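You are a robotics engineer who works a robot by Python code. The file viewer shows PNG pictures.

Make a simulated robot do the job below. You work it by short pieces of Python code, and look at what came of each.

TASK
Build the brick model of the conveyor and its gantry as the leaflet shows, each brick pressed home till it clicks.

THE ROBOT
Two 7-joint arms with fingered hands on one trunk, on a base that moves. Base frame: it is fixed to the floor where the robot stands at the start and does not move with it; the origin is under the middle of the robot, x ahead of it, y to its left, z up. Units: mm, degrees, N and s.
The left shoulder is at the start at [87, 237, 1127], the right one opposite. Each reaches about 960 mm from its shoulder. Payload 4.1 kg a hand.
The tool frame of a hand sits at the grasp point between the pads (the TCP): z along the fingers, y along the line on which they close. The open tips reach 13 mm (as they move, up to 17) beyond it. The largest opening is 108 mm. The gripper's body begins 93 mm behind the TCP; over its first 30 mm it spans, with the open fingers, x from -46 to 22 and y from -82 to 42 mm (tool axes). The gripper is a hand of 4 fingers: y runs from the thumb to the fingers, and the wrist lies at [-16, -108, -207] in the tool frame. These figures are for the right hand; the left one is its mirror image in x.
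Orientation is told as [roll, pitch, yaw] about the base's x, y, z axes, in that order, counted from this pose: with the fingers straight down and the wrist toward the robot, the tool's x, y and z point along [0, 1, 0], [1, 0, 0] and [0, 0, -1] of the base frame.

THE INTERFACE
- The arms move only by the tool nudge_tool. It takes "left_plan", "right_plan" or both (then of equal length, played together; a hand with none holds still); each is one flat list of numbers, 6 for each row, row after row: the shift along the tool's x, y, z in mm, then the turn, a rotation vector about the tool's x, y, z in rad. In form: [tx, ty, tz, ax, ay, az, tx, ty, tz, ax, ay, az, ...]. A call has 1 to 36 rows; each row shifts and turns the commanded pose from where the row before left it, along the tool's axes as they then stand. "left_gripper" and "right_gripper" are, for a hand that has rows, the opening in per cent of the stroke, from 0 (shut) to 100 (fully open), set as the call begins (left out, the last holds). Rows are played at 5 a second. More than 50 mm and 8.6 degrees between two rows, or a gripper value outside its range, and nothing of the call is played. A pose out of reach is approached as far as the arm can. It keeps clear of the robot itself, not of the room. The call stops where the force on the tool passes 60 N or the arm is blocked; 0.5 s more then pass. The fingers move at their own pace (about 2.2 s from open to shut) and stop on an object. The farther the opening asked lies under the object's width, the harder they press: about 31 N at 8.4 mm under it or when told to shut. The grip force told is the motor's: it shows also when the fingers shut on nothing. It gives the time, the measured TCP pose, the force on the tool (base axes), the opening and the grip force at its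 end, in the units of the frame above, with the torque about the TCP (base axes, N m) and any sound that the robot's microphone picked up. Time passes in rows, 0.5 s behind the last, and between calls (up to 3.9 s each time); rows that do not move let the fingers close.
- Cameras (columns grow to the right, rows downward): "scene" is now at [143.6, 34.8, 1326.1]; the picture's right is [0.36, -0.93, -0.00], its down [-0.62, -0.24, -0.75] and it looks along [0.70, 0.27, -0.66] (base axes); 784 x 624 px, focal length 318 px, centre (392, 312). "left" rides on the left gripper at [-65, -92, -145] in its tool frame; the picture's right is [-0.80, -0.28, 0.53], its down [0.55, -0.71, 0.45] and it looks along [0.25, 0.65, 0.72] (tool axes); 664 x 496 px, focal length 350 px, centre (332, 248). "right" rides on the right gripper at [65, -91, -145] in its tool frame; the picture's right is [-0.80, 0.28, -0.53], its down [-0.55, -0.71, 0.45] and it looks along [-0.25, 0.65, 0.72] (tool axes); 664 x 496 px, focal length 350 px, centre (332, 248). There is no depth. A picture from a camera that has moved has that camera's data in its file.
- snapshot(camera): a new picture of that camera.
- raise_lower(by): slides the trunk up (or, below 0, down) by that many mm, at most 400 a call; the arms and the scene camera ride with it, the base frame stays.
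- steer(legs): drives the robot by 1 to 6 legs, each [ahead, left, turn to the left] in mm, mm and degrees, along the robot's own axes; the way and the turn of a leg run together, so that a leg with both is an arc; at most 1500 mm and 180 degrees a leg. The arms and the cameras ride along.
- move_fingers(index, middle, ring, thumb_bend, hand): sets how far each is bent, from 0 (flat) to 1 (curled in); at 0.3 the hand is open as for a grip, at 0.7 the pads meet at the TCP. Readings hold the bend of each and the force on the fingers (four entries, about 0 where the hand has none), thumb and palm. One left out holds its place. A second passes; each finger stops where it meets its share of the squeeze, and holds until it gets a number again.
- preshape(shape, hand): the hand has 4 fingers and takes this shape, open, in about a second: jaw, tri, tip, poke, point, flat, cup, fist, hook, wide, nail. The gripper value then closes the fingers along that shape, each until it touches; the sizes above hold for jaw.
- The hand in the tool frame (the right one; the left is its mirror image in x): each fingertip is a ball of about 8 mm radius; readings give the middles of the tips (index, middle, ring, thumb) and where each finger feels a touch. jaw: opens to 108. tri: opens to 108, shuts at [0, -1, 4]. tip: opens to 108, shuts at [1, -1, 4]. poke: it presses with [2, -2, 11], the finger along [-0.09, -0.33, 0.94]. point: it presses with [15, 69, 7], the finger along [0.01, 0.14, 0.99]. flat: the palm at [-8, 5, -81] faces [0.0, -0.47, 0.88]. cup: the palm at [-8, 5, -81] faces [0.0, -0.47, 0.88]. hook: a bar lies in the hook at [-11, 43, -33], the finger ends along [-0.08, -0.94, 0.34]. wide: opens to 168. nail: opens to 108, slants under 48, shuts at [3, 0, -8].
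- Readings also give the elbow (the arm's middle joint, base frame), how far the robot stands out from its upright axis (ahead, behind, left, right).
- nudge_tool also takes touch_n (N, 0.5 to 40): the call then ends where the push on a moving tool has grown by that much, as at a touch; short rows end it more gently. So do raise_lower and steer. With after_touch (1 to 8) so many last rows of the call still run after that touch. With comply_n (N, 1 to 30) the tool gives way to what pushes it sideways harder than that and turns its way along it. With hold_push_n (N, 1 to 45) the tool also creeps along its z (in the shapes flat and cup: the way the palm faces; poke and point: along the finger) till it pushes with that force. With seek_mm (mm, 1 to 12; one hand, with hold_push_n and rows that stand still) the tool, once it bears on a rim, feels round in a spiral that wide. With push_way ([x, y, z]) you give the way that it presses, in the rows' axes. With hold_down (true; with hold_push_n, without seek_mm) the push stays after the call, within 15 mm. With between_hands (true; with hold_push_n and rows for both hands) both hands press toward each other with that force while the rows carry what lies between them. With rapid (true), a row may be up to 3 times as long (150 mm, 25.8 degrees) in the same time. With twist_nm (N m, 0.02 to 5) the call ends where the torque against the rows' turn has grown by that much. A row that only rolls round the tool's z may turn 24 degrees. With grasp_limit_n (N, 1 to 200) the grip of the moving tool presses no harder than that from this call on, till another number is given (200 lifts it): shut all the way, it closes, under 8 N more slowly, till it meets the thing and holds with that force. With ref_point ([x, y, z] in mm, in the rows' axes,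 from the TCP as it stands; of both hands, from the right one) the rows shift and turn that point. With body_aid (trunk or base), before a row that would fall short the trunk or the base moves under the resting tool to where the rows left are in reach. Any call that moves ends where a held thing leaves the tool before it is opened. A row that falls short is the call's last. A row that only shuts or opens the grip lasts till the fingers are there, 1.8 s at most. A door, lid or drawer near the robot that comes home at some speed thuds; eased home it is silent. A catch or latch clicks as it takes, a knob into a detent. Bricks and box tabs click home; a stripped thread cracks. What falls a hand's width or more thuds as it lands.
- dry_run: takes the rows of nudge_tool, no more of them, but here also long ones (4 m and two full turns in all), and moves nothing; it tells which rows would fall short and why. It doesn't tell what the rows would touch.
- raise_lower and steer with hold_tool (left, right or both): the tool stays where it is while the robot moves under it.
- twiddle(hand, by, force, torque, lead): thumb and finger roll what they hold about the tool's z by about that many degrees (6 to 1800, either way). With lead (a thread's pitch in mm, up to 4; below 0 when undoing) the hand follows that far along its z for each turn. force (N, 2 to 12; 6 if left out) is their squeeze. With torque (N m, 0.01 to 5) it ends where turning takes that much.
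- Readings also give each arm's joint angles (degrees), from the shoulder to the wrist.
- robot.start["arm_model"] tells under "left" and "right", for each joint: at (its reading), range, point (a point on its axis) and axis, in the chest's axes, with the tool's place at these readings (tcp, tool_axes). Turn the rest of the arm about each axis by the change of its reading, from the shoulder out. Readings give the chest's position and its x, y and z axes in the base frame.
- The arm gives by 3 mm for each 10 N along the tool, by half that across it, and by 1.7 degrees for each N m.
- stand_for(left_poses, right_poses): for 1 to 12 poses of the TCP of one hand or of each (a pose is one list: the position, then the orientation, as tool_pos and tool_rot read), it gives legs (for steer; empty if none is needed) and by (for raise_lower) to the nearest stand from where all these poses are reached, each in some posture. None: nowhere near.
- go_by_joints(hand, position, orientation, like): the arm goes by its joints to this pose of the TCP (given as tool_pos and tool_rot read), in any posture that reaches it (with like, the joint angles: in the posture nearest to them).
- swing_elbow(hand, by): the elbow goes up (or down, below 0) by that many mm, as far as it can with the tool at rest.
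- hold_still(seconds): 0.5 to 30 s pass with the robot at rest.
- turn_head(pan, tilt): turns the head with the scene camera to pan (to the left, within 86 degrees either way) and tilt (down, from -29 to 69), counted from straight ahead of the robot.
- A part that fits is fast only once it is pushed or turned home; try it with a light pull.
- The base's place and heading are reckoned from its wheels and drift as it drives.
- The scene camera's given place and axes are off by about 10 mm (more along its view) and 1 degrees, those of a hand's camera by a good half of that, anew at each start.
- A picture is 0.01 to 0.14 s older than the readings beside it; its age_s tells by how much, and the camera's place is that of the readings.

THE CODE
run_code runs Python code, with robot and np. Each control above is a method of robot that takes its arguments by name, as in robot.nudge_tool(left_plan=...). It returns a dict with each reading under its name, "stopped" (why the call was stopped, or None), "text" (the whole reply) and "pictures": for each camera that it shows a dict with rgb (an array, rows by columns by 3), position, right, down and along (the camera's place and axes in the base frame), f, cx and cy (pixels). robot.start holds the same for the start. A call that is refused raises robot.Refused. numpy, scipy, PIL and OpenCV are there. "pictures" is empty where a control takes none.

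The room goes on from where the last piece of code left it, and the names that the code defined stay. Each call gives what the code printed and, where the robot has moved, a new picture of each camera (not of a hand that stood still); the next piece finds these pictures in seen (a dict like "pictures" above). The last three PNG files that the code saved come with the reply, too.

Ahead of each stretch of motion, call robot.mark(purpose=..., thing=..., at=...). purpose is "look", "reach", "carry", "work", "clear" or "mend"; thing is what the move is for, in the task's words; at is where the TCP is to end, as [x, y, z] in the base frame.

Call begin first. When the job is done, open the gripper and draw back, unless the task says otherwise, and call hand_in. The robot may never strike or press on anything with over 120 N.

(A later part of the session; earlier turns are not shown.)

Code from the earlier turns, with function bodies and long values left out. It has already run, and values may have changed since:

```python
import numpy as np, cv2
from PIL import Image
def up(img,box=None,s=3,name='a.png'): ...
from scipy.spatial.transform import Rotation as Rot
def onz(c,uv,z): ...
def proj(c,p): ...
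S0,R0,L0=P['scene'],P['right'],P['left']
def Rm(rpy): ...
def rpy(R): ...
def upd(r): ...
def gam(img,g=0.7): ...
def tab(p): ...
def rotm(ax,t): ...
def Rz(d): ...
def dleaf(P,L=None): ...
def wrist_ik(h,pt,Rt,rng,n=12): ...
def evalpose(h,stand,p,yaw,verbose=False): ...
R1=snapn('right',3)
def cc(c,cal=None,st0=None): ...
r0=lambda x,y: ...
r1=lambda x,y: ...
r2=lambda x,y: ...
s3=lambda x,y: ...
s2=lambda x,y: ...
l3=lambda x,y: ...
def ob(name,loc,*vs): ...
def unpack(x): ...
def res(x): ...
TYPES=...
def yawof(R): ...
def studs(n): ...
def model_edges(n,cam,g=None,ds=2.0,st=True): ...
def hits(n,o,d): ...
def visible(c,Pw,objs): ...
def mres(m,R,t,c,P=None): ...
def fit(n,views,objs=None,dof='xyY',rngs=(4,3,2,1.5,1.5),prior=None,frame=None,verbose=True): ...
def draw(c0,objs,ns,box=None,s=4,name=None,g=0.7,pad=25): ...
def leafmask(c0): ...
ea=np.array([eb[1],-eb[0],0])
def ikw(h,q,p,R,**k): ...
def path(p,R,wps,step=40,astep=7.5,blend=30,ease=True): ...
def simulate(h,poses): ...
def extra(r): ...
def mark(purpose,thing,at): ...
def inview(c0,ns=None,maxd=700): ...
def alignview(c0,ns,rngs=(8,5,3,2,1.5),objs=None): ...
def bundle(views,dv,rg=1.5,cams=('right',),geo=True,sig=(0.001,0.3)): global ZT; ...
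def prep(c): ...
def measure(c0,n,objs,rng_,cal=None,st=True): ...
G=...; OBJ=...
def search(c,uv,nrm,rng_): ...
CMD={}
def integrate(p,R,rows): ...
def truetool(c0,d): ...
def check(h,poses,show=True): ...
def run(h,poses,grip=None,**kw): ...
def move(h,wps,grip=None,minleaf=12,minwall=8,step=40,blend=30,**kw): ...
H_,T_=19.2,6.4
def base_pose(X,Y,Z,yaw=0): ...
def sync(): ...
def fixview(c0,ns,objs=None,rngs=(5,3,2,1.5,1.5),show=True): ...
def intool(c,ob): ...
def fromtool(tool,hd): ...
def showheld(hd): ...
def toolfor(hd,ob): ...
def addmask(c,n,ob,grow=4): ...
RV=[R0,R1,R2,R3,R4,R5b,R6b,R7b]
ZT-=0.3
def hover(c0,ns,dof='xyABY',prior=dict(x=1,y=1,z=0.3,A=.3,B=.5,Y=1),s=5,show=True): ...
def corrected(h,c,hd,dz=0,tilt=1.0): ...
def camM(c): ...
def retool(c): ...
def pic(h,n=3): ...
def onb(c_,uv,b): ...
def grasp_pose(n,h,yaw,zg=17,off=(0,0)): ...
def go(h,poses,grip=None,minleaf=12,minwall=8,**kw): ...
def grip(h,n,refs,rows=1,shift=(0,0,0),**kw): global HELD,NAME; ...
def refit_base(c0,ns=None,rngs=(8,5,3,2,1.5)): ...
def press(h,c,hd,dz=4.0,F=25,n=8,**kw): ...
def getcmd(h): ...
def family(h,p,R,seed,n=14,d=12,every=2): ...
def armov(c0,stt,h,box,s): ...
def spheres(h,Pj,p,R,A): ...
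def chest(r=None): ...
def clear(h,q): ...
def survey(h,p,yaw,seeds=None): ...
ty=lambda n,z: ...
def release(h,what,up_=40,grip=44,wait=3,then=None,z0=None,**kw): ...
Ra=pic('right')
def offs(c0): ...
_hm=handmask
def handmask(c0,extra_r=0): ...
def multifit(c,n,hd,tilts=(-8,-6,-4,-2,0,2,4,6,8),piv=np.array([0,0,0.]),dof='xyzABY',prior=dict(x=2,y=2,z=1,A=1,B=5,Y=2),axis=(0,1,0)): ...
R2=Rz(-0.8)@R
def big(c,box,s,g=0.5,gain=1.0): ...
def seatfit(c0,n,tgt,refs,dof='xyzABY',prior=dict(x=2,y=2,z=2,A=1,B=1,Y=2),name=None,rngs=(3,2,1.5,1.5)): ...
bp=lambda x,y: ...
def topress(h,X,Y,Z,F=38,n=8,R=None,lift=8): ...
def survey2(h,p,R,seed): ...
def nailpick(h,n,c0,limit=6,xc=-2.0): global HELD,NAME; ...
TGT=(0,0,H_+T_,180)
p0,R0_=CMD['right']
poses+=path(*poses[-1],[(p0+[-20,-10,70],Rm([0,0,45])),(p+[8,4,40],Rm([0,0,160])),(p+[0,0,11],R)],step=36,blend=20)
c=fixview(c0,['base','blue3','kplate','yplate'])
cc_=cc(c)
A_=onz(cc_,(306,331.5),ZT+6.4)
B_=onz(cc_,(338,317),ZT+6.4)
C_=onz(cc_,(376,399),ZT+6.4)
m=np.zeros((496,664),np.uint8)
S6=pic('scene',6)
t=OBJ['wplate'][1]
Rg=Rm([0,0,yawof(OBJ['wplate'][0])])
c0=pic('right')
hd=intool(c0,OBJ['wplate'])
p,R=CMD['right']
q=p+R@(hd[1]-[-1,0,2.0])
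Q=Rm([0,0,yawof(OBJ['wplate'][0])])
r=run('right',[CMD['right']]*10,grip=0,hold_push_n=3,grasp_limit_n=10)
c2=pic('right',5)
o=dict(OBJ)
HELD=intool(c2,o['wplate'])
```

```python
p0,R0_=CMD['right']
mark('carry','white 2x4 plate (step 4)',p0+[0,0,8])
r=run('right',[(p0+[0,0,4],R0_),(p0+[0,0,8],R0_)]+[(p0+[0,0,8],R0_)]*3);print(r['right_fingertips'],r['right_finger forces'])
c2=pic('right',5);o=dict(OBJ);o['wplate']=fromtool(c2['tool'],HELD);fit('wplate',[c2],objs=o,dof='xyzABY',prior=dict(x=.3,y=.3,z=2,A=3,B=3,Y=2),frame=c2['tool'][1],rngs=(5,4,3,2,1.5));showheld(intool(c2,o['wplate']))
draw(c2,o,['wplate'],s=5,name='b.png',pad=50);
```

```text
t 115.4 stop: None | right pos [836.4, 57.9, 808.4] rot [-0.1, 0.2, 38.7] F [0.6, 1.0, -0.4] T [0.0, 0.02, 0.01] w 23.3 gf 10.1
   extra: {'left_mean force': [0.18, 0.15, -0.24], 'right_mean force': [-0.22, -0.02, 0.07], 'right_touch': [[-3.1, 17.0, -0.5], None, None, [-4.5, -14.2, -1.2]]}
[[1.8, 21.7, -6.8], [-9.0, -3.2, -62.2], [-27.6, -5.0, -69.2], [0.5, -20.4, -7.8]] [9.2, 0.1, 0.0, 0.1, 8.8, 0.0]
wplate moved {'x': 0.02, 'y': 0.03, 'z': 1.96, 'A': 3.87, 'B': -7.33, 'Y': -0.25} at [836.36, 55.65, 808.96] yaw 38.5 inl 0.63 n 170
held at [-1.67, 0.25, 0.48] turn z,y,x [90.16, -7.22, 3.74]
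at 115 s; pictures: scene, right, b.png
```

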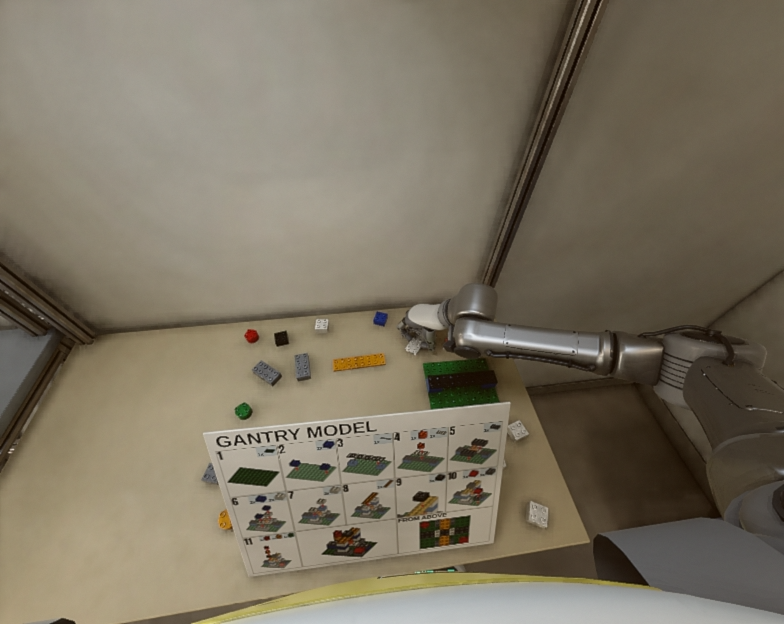

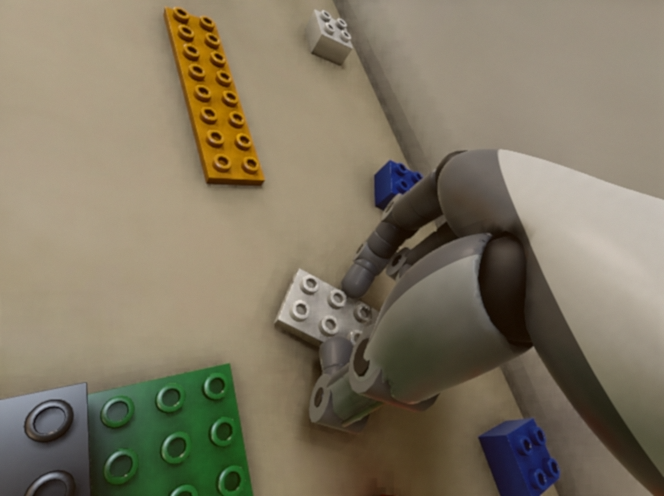

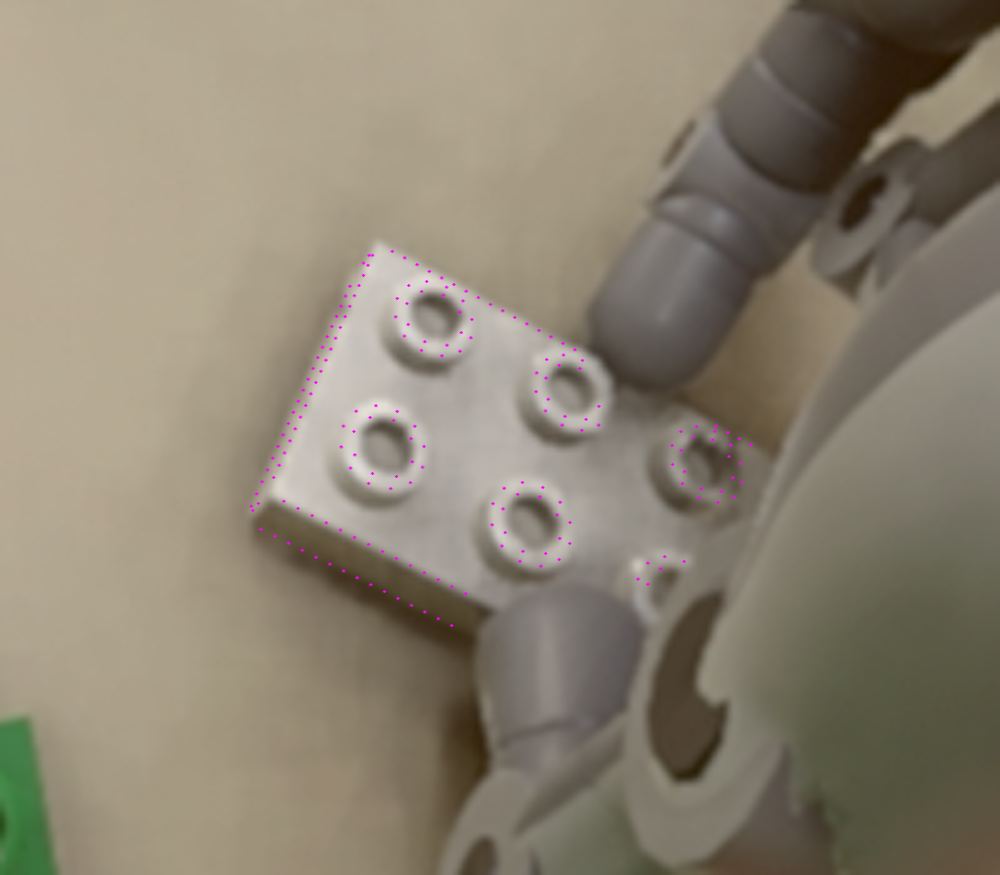

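```python
HELD=intool(c2,o['wplate']);NAME='wplate';del OBJ[NAME];TGT=(0,0,H_+T_,180)
Rt,tt=base_pose(*TGT);R=Rm([0,0,yawof(Rt)]);p=tt-R@HELD[1];p0,R0_=CMD['right'];print(p,rpy(R))
mark('carry','white 2x4 plate (step 4)',p)
poses=path(p0,R0_,[(p0+[-12,-5,42],Rm([0,0,50])),(p+[8,4,21],Rm([0,0,160])),(p+[0,0,13],R)],step=38,astep=8.2,blend=15)
r=go('right',poses);print(r['right_fingertips'])
c0=pic('right',6);refit_base(c0)
c=fixview(c0,['base','blue3','blue4'],objs=dict(OBJ,wplate=fromtool(c0['tool'],HELD)))
HELD=multifit(c,'wplate',HELD,tilts=(-10,-6,-3,0,3),piv=np.array([-4,0,-1.]),prior=dict(x=.3,y=.3,z=1,A=3,B=5,Y=2));showheld(HELD)
c,hd=hover(c0,['base','blue3','blue4','kplate'],dof='xyzABY',prior=dict(x=.3,y=.3,z=1,A=3,B=5,Y=2))
```

```text
[699.2  -2.9 834.1] [  0.    0.  167.5]
rows 17 ik True leaf 89 (row 0, part 10) wall 81 end elbow [ 586. -214. 1221.] q [  61.   51.  -85.  104.  105.  -84. -118.] | short: None
t 116.9 stop: stopped in row 6 (right hand): the held thing left the tool; the commanded pose is now the measured one | right pos [811.8, 46.9, 852.9] rot [-0.3, 0.0, 63.9] F [-0.7, 0.2, 0.0] T [-0.03, 0.0, 0.03] w 1.8 gf 0.0
   extra: {'stopped in row 6 (right hand)': 'the held thing left the tool; the commanded pose is now the measured one'}
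   real clear [118.  11. 118.] elbow [529.2, -253.1, 1200.0] q [51.3, 57.9, -79.9, 109.5, 73.6, -32.5, -15.2]
[[3.6, 9.6, -8.8], [-9.1, -4.2, -51.0], [-27.2, -6.7, -59.8], [1.9, -8.0, -8.5]]
base moved [0.66, 1.19, 0.0] turn -0.08 now [699.9  -0.1 801.8] -12.56
view: tool by picture [811.13, 46.15, 851.53] [-0.18, -0.52, 63.9] - meas [0.01, 0.51, -0.25] - cmd [-0.67, -0.75, -1.37]
-10 0.1 | -6 0.12 | -3 0.14 | 0 0.09 | 3 0.11 | 
held at [-1.38, -0.66, 0.56] turn z,y,x [90.12, -3.4, 0.69]
view: tool by picture [811.38, 46.36, 851.35] [0.06, 0.14, 63.85] - meas [0.27, 0.72, -0.43] - cmd [-0.42, -0.54, -1.55]
wplate moved {'x': 0.0, 'y': -0.02, 'z': 0.13, 'A': -0.13, 'B': 0.11, 'Y': -0.14} at [812.32, 45.15, 850.66] yaw 63.9 inl 0.09 n 46
held at [-1.37, -0.67, 0.69] turn z,y,x [89.97, -3.29, 0.55]
piece - seat (seat axes): [-99.85, -68.57, 16.99] turn [-1.67, 3.41, -103.52]
at 117 s; pictures: scene, right, a.png
```

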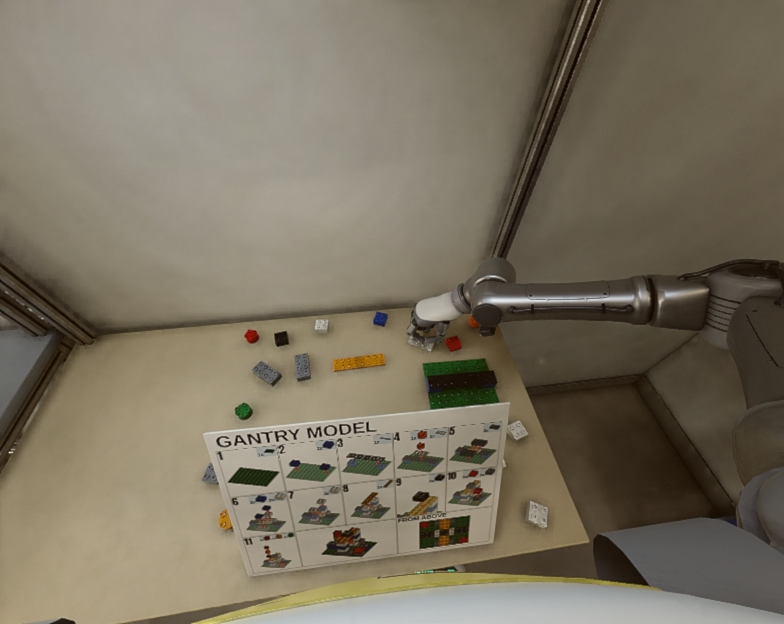

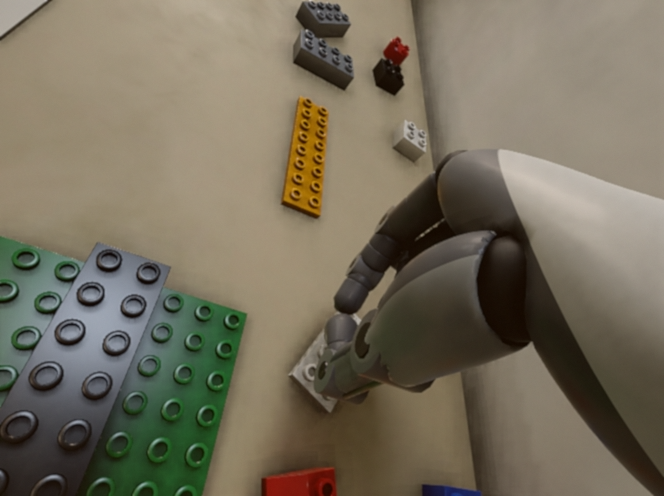

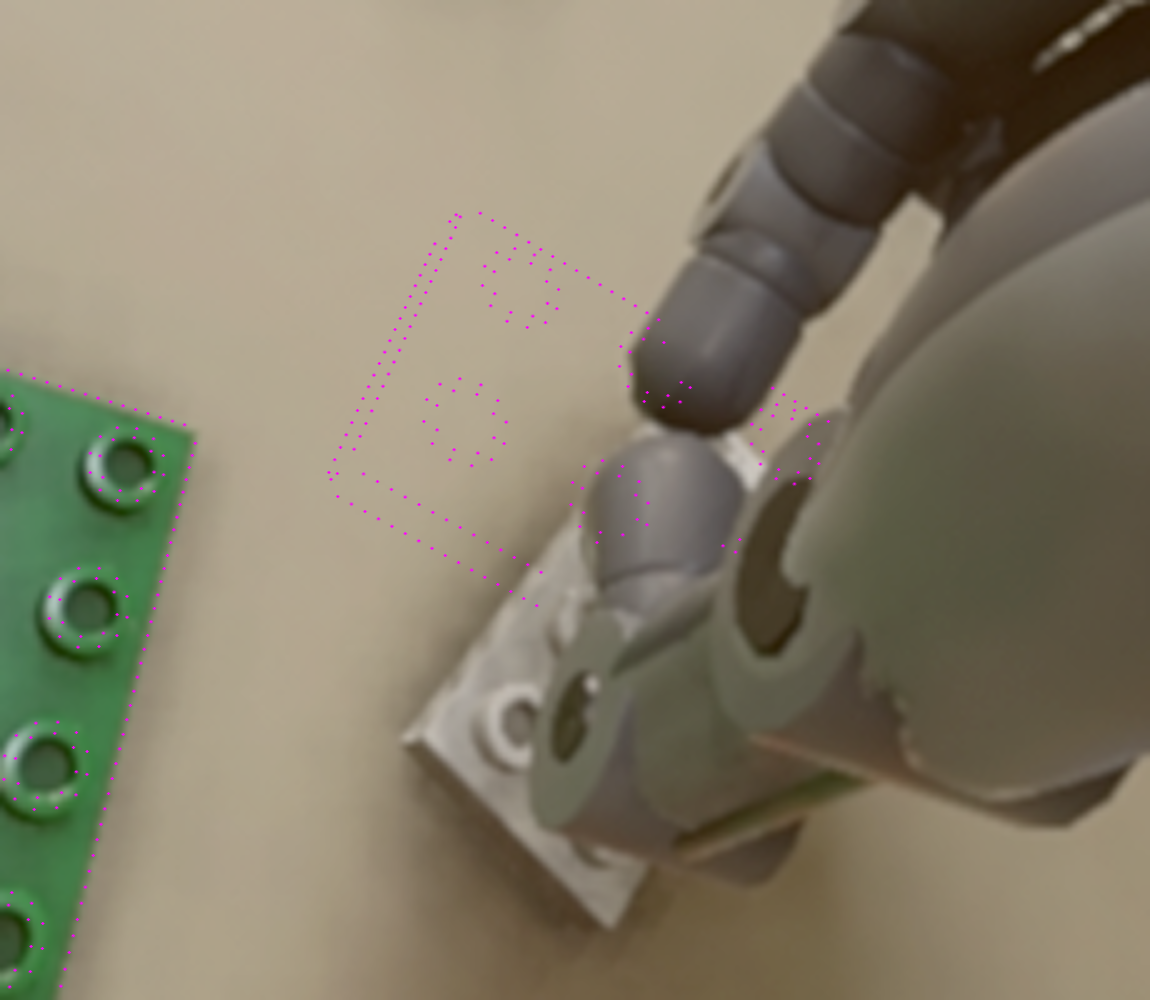

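```python
NAME=None;CMD['right']=getcmd('right')
c0=pic('right',6);c=fixview(c0,['base','blue3','kplate','yplate']);cc_=cc(c)
A_=onz(cc_,(292.5,372.5),ZT+6.4);B_=onz(cc_,(330,411),ZT+6.4);C_=onz(cc_,(326,325),ZT+6.4);print(A_,B_,C_,np.linalg.norm(A_-B_),np.linalg.norm(C_-A_))
u=(C_-A_)/np.linalg.norm(C_-A_)
OBJ['wplate']=(Rz(np.degrees(np.arctan2(u[1],u[0]))-90),np.r_[((A_+B_)/2+32*u)[:2],ZT])
m=np.zeros((496,664),np.uint8);cv2.fillPoly(m,[np.int32([(325,320),(333,311),(332,295),(360,260),(480,232),(530,345),(435,385),(430,395),(372,394),(362,405),(345,404),(312,392),(314,372),(326,350)])],1);c['mask']=m>0
fit('wplate',[c],rngs=(4,3,2,1.5));print(tab(OBJ['wplate'][1]))
draw(c,OBJ,['wplate'],s=6,name='a.png',pad=30)
a=big(R0,(280,140,360,205),10,0.6,1.1);b=big(R1,(230,190,310,255),10,0.6,1.1);Image.fromarray(np.hstack([a,b])).save('b.png')
```

```text
view: tool by picture [811.52, 46.76, 851.05] [0.8, 0.35, 64.3] - meas [0.4, 1.12, -0.73] - cmd [0.14, 0.38, -0.08]
[806.1  31.3 808.2] [828.9  10.3 808.2] [831.   60.8 808.2] 31.078579460719656 38.55638689231883
wplate moved {'x': 0.82, 'y': -2.05, 'Y': -2.45} at [839.01, 43.16, 801.77] yaw -42.7 inl 0.67 n 93
[454.6 226.  801.8]
at 117 s; pictures: scene, a.png, b.png
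```

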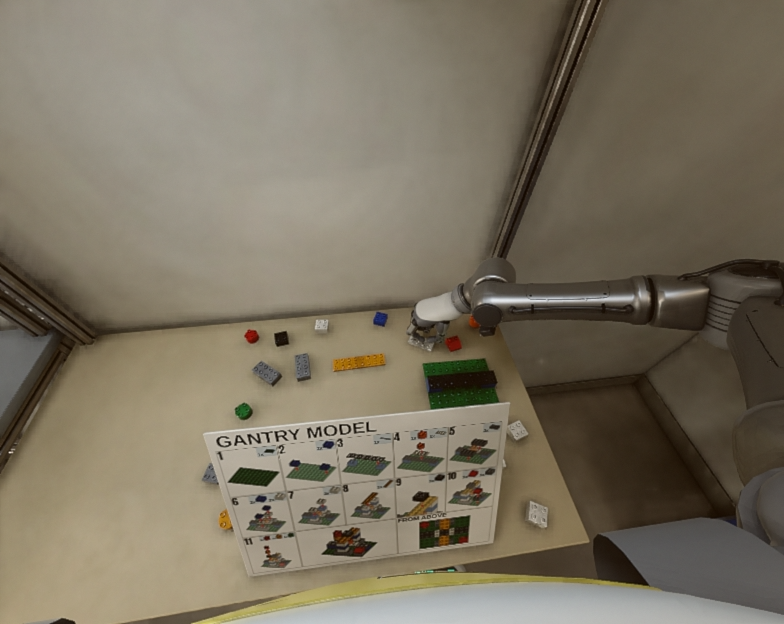

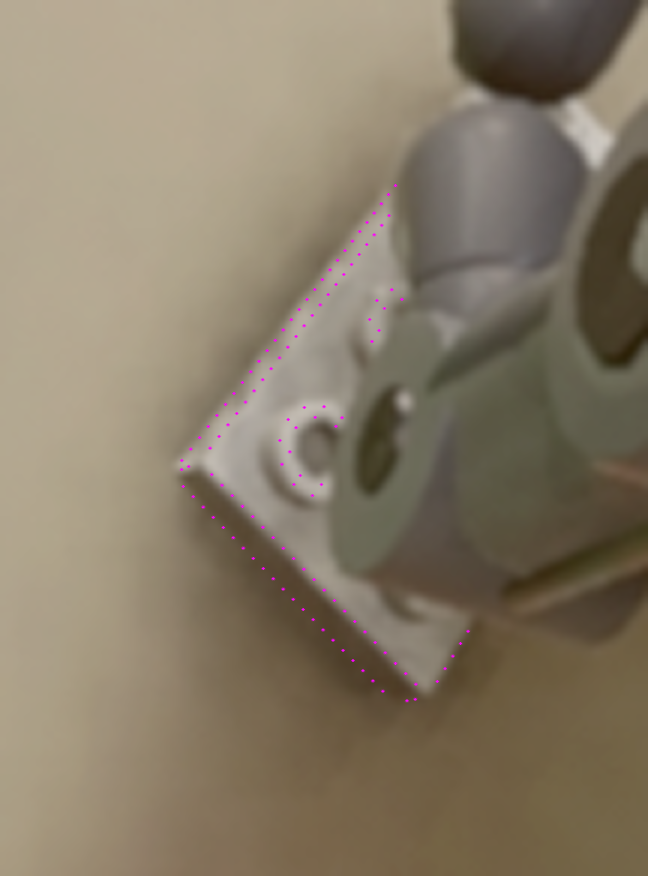

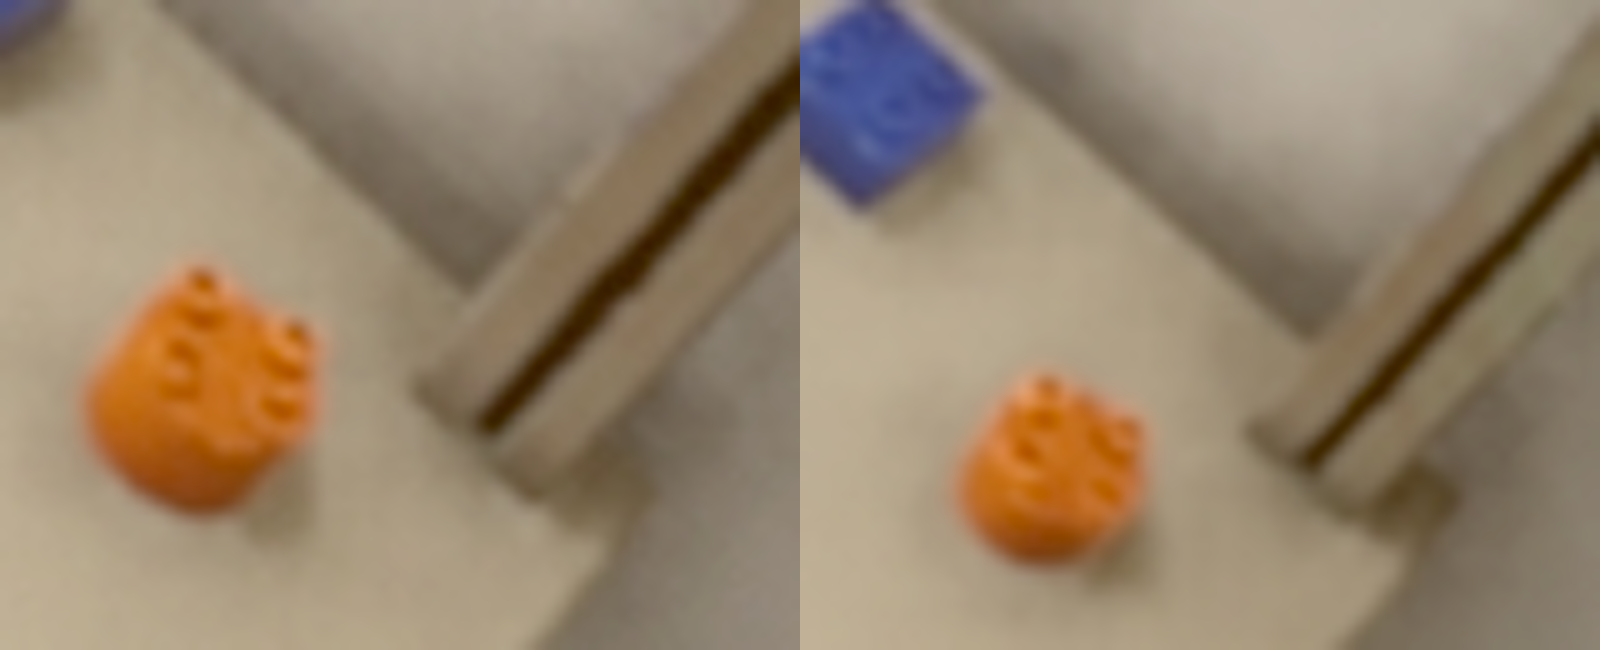

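```python
for c_,uvs in ((R0,[(321.5,178.5),(333.5,190)]),(R1,[(274.8,233),(286,241.5)])):print([tab(onz(cc(c_),uv,ZT)) for uv in uvs])
fit('orange',[R0,R1,R2,Ra]);print(tab(OBJ['orange'][1]))
for y in range(-40,50,10):
    o=dict(OBJ);o['orange']=(Rz(y),OBJ['orange'][1]);print(y,round(fit('orange',[R0,R1,R2],objs=o,dof='xy',rngs=(1.5,),verbose=False),2),end=' | ')
POST=(533,15,57)
HB=np.array([(x,y) for x in np.linspace(-46,22,8) for y in np.linspace(-82,45,14)]+[(-16+45*np.cos(t),-108+45*np.sin(t)) for t in np.linspace(0,6.28,16)])
for y in (0,13,30,45,60,77):
    Pw=OBJ['orange'][1]+np.c_[HB,np.zeros(len(HB))]@Rm([0,0,y]).T;ab=np.array([tab(q)[:2] for q in Pw])
    d=np.hypot(np.maximum(548-ab[:,0],0),np.maximum(np.maximum(12-ab[:,1],ab[:,1]-54),0));print(y,'post %.1f'%d.min(),'max a %.0f'%ab[:,0].max())
```

```text
[array([551.3,  45.1, 801.8]), array([550.9,  17.7, 801.8])]
[array([549.2,  46.6, 801.8]), array([552.1,  18.2, 801.8])]
Traceback (most recent call last):
  File "code17", line 105, in fit
    ms=[m for m in (measure(c,n,objs,rg) for c in views) if m is not None and len(m['w'])];cs=[cc(m['c']) for m in ms]
                   ^^^^^^^^^^^^^^^^^^^^^^^^^^^^^^^^^^^^^
  File "code17", line 105, in <genexpr>
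    ms=[m for m in (measure(c,n,objs,rg) for c in views) if m is not None and len(m['w'])];cs=[cc(m['c']) for m in ms]
                    ~~~~~~~^^^^^^^^^^^^^
  File "code23", line 9, in measure
    prep(c0);c=cc(c0,cal);R,t=objs[n]
    ~~~~^^^^
  File "code23", line 5, in prep
    if c.get('flt_e')!=EXPO:
       ^^^^^
AttributeError: 'numpy.ndarray' object has no attribute 'get'
at 117 s; pictures: none, as the robot has not moved
```

```python
V0,V1,V2=RV[:3]
for y in range(-40,50,10):
    o=dict(OBJ);o['orange']=(Rz(y),OBJ['orange'][1]);print(y,round(fit('orange',[V0,V1,V2],objs=o,dof='xy',rngs=(1.5,),verbose=False),2),end=' | ')
print()
fit('orange',[V0,V1,V2]);print(tab(OBJ['orange'][1]))
HB=np.array([(x,y) for x in np.linspace(-46,22,8) for y in np.linspace(-82,45,14)]+[(-16+45*np.cos(t),-108+45*np.sin(t)) for t in np.linspace(0,6.28,16)])
for y in (-10,0,13,30,45,60,77):
    Pw=OBJ['orange'][1]+np.c_[HB,np.zeros(len(HB))]@Rm([0,0,y]).T;ab=np.array([tab(q)[:2] for q in Pw])
    d=np.hypot(np.maximum(550-ab[:,0],0),np.maximum(np.maximum(17-ab[:,1],ab[:,1]-47),0));print(y,'post %.1f'%d.min(),'max a %.0f'%ab[:,0].max())
```

```text
-40 0.49 | -30 0.56 | -20 0.52 | -10 0.53 | 0 0.57 | 10 0.62 | 20 0.58 | 30 0.52 | 40 0.51 | 
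orange moved {'x': -0.89, 'y': -1.25, 'Y': -1.75} at [855.25, -122.09, 801.77] yaw 11.3 inl 0.66 n 487
[501.   66.5 801.8]
-10 post 3.6 max a 546
0 post 0.0 max a 554
13 post 0.0 max a 561
30 post 1.2 max a 565
45 post 6.9 max a 564
60 post 7.0 max a 559
77 post 4.1 max a 557
at 117 s; pictures: none, as the robot has not moved
```

```python
def Ry(d):return rotm(np.array([0,1.,0]),np.radians(d))
def Rx(d):return rotm(np.array([1.,0,0]),np.radians(d))
t=OBJ['orange'][1];Rg=Rm([0,0,55])@Ry(-8);print(Rg[:,2],-Rg[:,2]@ea)
mark('reach','orange round brick (step 4)',t+[0,0,17])
r=upd(robot.preshape(shape='tri',hand='right'));print(r['right_fingertips'])
p0,R0_=CMD['right']
r=move('right',[(p0*0.4+t*0.6+[0,0,40]-ea*18,Rm([0,0,58])@Ry(-8)),(t+[0,0,48]-ea*3,Rg)],grip=50,step=30,grasp_limit_n=200);print(r['right_fingertips'])
c0=pic('right',6)
best=(-1,)
for y in range(-40,50,10):
    o=dict(OBJ);o['orange']=(Rz(y),OBJ['orange'][1]);q=fit('orange',[c0],objs=o,rngs=(5,3,2,1.5),verbose=False)
    if q>best[0]:best=(q,o['orange'])
OBJ['orange']=best[1];fit('orange',[c0]);showheld(intool(c0,OBJ['orange']))
draw(c0,OBJ,['orange'],s=6,name='a.png',pad=60);
```

```text
[ 0.1 -0.1 -1. ] -0.12674195702283855
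[[8.5, 58.1, 4.0], [-10.2, 58.3, 4.0], [-27.2, -6.7, -59.8], [-7.4, -56.7, 3.1]]
rows 7 ik True leaf 124 (row 0, part 11) wall 55 end elbow [ 493. -277. 1232.] q [ 51.  66. -78.  96.  91. -26. -37.] | short: None
t 119.9 stop: None | right pos [851.6, -122.3, 849.0] rot [-7.9, 0.0, 55.1] F [-0.1, -0.2, -0.5] T [0.0, 0.01, 0.01] w 52.7 gf 0.0
   real clear [209.  10.  58.] elbow [490.2, -279.5, 1229.3] q [49.9, 66.0, -77.1, 96.8, 90.3, -26.6, -36.6]
[[8.5, 34.2, 5.0], [-10.3, 34.4, 4.3], [-27.2, -6.7, -59.8], [-2.8, -34.8, 2.6]]
orange moved {'x': 0.0, 'y': 0.0, 'Y': 0.2} at [856.59, -122.69, 801.77] yaw 10.0 inl 0.68 n 161
held at [2.74, 2.16, 46.51] turn z,y,x [135.08, 7.97, 0.04]
at 120 s; pictures: scene, right, a.png
```

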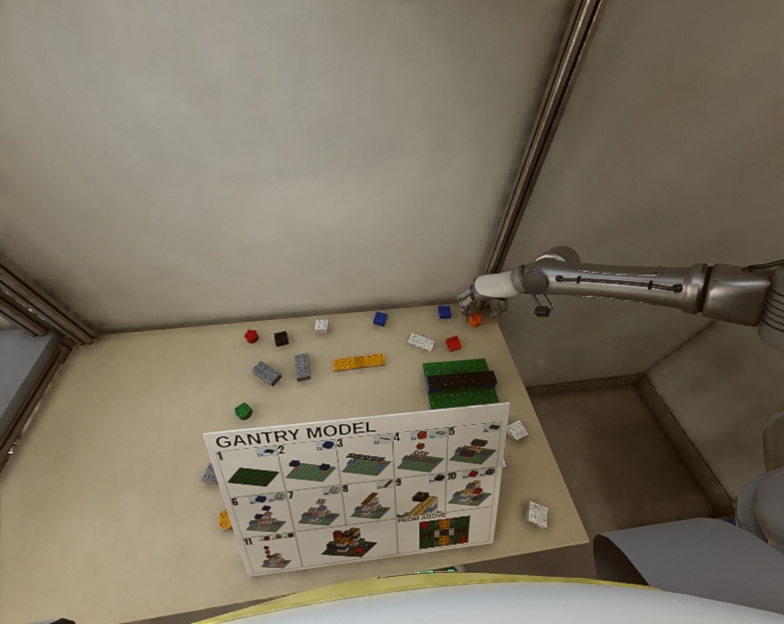

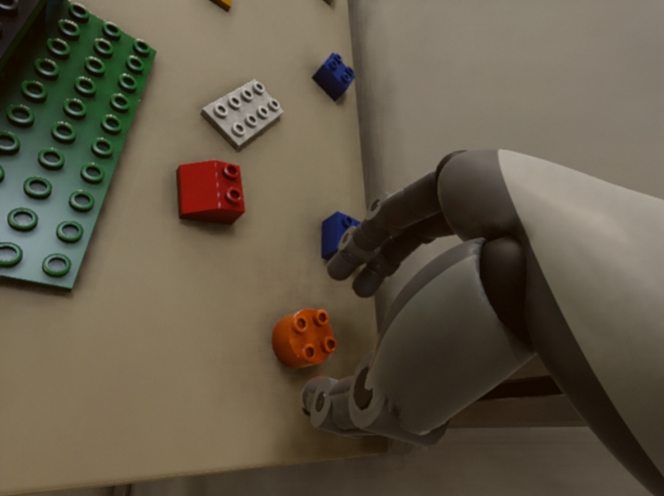

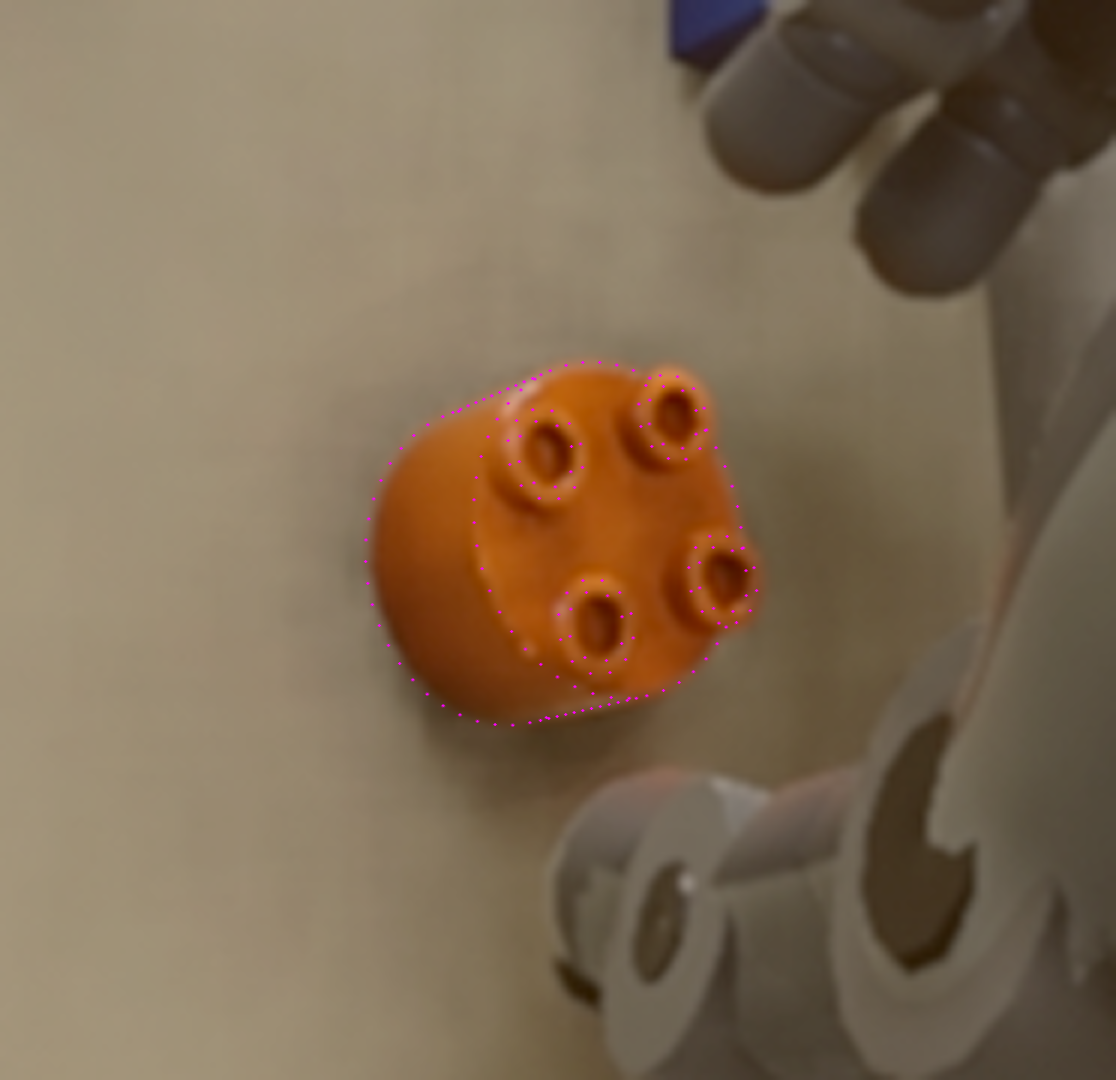

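```python
fit('wplate',[c0],rngs=(4,3,2,1.5))
def descend(h,n,c0,zc=13.5,off=(-0.8,-0.8),R=None,**kw):
    s=1 if h=='right' else -1;p,Rc=CMD[h];R=Rc if R is None else R;pt,Rt=c0['tool']
    want=OBJ[n][1]+[0,0,zc]-R@np.array([s*off[0],off[1],3.6])
    pm=(pt+c0['meas'][0])/2;d=want-pt;d[2]=want[2]-pm[2]
    return go(h,path(p,Rc,[(p+d,R)],step=16),**kw)
r=descend('right','orange',c0,zc=14,off=(-0.5,0),touch_n=6)
c=grip('right','orange',['base','wplate','slope','blue2'],rows=6)
```

```text
wplate moved {'x': 0.94, 'y': -1.08, 'Y': 0.3} at [839.95, 42.09, 801.77] yaw -42.4 inl 0.63 n 303
rows 3 ik True leaf 208 (row 2, part 10) wall 51 end elbow [ 499. -268. 1210.] q [ 49.  62. -77.  92.  92. -26. -40.] | short: None
t 122.0 stop: None | right pos [855.4, -122.3, 820.5] rot [-7.9, 0.1, 55.1] F [0.1, 0.2, -0.2] T [0.0, 0.01, 0.0] w 52.8 gf 0.0
   real clear [206.  10.  55.] elbow [493.4, -269.1, 1212.2] q [48.1, 63.0, -76.8, 92.6, 91.3, -25.8, -39.8]
t 124.5 stop: None | right pos [855.6, -121.8, 820.7] rot [-7.9, 0.1, 55.1] F [0.8, -0.1, -0.6] T [0.0, -0.01, 0.0] w 20.4 gf 30.8
   extra: {'left_mean force': [-0.06, -0.01, -0.19], 'right_mean force': [0.2, 0.2, 0.18], 'right_touch': [[8.9, 14.2, 5.4], [-6.7, 15.0, 4.2], None, [-1.3, -15.3, 2.0]]}
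view: tool by picture [855.46, -119.64, 815.99] [-7.67, -0.59, 55.19] - meas [0.44, 2.51, -3.91] - cmd [-0.34, 1.67, -4.44]
orange moved {'x': -2.4, 'y': 1.88, 'Y': 0.79} at [854.19, -120.81, 801.77] yaw 10.8 inl 0.47 n 70
held at [2.26, -1.83, 14.02] turn z,y,x [134.29, 7.67, 0.59]
at 125 s; pictures: scene, right, b.png
```

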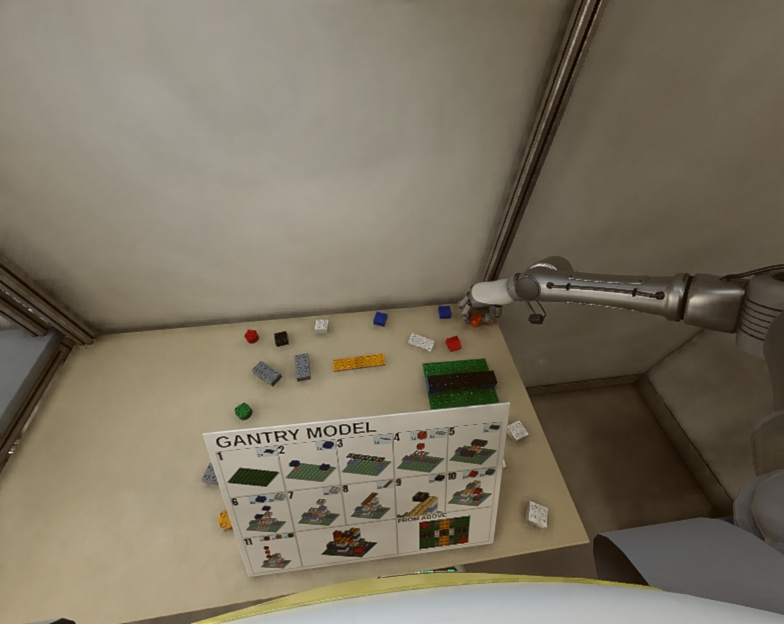

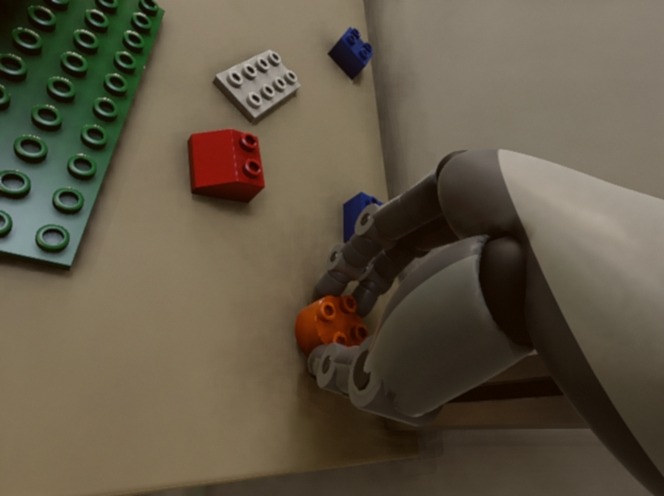

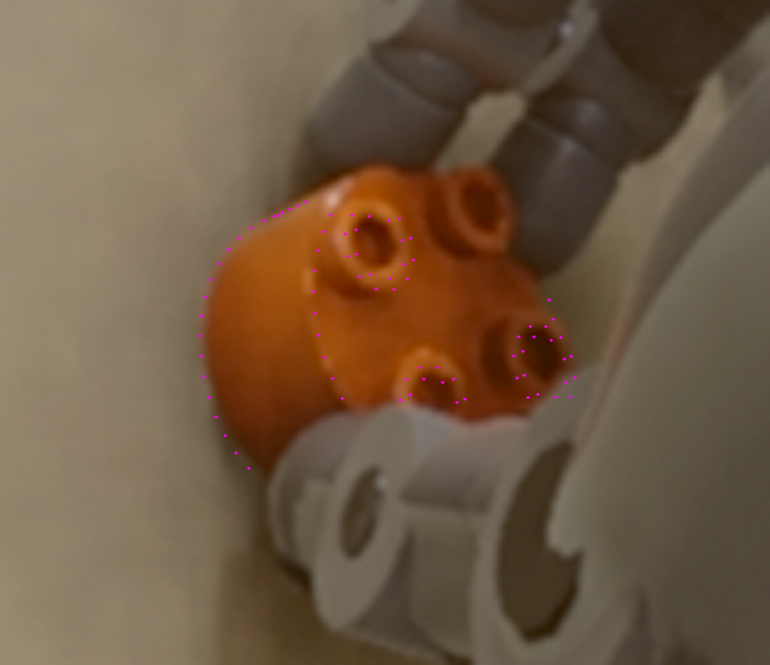

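```python
def thumbmask(c0):
    c=dict(c0);tp=c0['tips'].copy();tp[:3,2]=-99;c['tips']=tp;return _hm(c,-1)
c0=pic('right',8);c0['mask']=thumbmask(c0);print(c0['tool'][0],c0['meas'][0])
o=dict(OBJ);o['orange']=(Rz(10),np.array([856.2,-122.5,ZT]))
fit('orange',[c0],objs=o,rngs=(5,3,2,1.5));showheld(intool(c0,o['orange']))
fit('orange',[c0],objs=o,dof='xyABY',rngs=(3,2,1.5),prior=dict(A=3,B=3));HELD=intool(c0,o['orange']);showheld(HELD)
draw(c0,o,['orange'],s=8,name='a.png',pad=20);
```

```text
[ 855.  -122.1  819.9] [ 855.6 -121.8  820.7]
orange moved {'x': 0.55, 'y': 0.11, 'Y': 1.55} at [856.75, -122.39, 801.77] yaw 11.6 inl 0.44 n 121
held at [0.99, 0.82, 18.17] turn z,y,x [133.62, 8.04, -0.1]
orange moved {'x': -0.06, 'y': 0.09, 'A': -2.4, 'B': -0.55, 'Y': -0.39} at [856.78, -122.7, 801.78] yaw 11.2 inl 0.57 n 121
held at [0.78, 0.58, 18.19] turn z,y,x [133.8, 6.22, 1.57]
at 125 s; pictures: a.png
```

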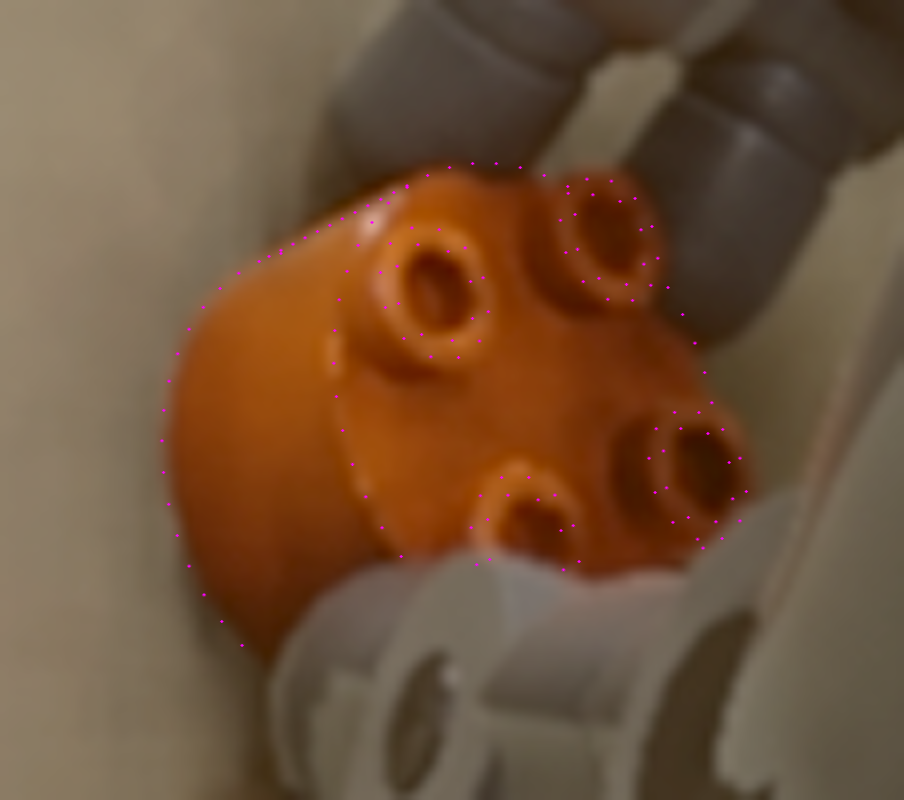

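```python
o['orange']=(Rz(11.4),np.array([856.75,-122.5,ZT]));HELD=intool(c0,o['orange']);NAME='orange'
REF='base'
def seat():
    X,Y,Z,yaw=TGT;R,t=OBJ[REF];return R@Rz(yaw),t+R@np.array([X,Y,(G['TB'] if REF=='base' else 0)+Z])
def hover(c0,ns,dof='xyABY',prior=dict(x=1,y=1,z=0.3,A=.15,B=.15,Y=1),s=5,show=True,also=()):
    o=dict(OBJ);o[NAME]=fromtool(c0['tool'],HELD)
    c=fixview(c0,ns,objs=o);o[NAME]=fromtool(c['tool'],HELD);ch=dict(c)
    if c0['shape']!='nail':ch['mask']=thumbmask(c0)
    fit(NAME,[ch],objs={NAME:o[NAME]} if False else o,dof=dof,prior=prior,frame=c['tool'][1],rngs=(3,2,1.5,1.5));hd=intool(c,o[NAME]);showheld(hd)
    Rt,tt=seat();Rb=OBJ[REF][0];e=Rb.T@(o[NAME][1]-tt);a=Rb.T@np.degrees(Rot.from_matrix(o[NAME][0]@Rt.T).as_rotvec())
    print('piece - seat (model axes):',e.round(2).tolist(),'turn',a.round(2).tolist())
    uv=proj(cc(c),o[NAME][1]);w=(90 if max(TYPES[NAME][:2])<=4 else 200)
    if show:draw(ch,o,[NAME]+list(ns),box=(max(0,int(uv[0]-w*1.3)),max(0,int(uv[1]-w)),min(664,int(uv[0]+w*1.0)),min(496,int(uv[1]+w))),s=s if w<150 else 3,name='a.png',g=0.6)
    return c,hd
def corrected(h,c,hd,dz=0,tilt=1.0):
    Rt,tt=seat();Rn,tn=fromtool(c['tool'],hd);p,R=c['cmd']
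    a=Rot.from_matrix(Rt@Rn.T).as_rotvec()*[tilt,tilt,1];Q=Rot.from_rotvec(a).as_matrix()
    pt=c['tool'][0];pnew=tt+[0,0,dz]+Q@(pt-tn)
    return p+(pnew-pt),Q@R
def press(h,c,hd,dz=4.5,F=25,n=8,tilt=0.5,**kw):
    p,R=corrected(h,c,hd,dz,tilt=tilt)
    r=run(h,[(p,R)]*n,hold_push_n=F,push_way=[float(x) for x in R.T@np.array([0,0,-1.])],**kw);CMD[h]=getcmd(h);return r
REF='wplate';TGT=(0,0,T_,90)
p,R=toolfor(HELD,seat());print(p,rpy(R));p0,R0_=CMD['right']
mark('carry','orange round brick (step 4)',p)
r=move('right',[(p0+[0,0,40]-ea*10,R0_),(p+[0,0,34],R),(p+[0,0,10],R)],step=32,blend=18)
c0=pic('right',6);c=fixview(c0,['base','blue3','kplate']);o=dict(OBJ);o['orange']=fromtool(c['tool'],HELD);fit('wplate',[c],objs=o);OBJ['wplate']=o['wplate']
c,hd=hover(c0,['base','blue3','kplate','wplate'])
```

```text
[838.3  41.3 826.3] [-8.   0.1 91.4]
rows 9 ik True leaf 163 (row 8, part 9) wall 55 end elbow [ 562. -223. 1195.] q [ 54.  52. -77.  96. 100. -42. -65.] | short: None
t 126.8 stop: None | right pos [839.7, 41.4, 836.0] rot [-7.9, 0.2, 91.2] F [0.6, 0.3, 0.7] T [0.0, 0.01, 0.01] w 20.4 gf 30.7
   extra: {'right_touch': [[7.5, 14.1, 5.7], [-6.7, 14.3, 4.4], None, [-1.4, -15.0, 1.7]]}
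   real clear [164.   9.  71.] elbow [560.7, -227.5, 1196.3] q [54.4, 52.1, -76.8, 97.0, 99.8, -42.1, -64.6]
view: tool by picture [840.42, 41.25, 836.85] [-8.2, -0.21, 91.18] - meas [1.02, 0.02, 0.88] - cmd [2.08, -0.1, 0.55]
wplate moved {'x': 0.08, 'y': 1.05, 'Y': 0.3} at [840.03, 43.13, 801.77] yaw -42.1 inl 0.67 n 132
view: tool by picture [840.43, 41.26, 836.81] [-8.18, -0.2, 91.19] - meas [1.02, 0.03, 0.84] - cmd [2.09, -0.09, 0.51]
orange moved {'x': 0.21, 'y': 0.56, 'A': 0.01, 'B': -0.01, 'Y': -1.13} at [841.87, 42.62, 818.66] yaw 48.5 inl 0.50 n 120
held at [1.13, 1.26, 18.17] turn z,y,x [132.63, 8.03, 0.06]
piece - seat (model axes): [1.71, 0.85, 10.49] turn [0.2, -0.02, 0.64]
at 127 s; pictures: scene, right, a.png
```

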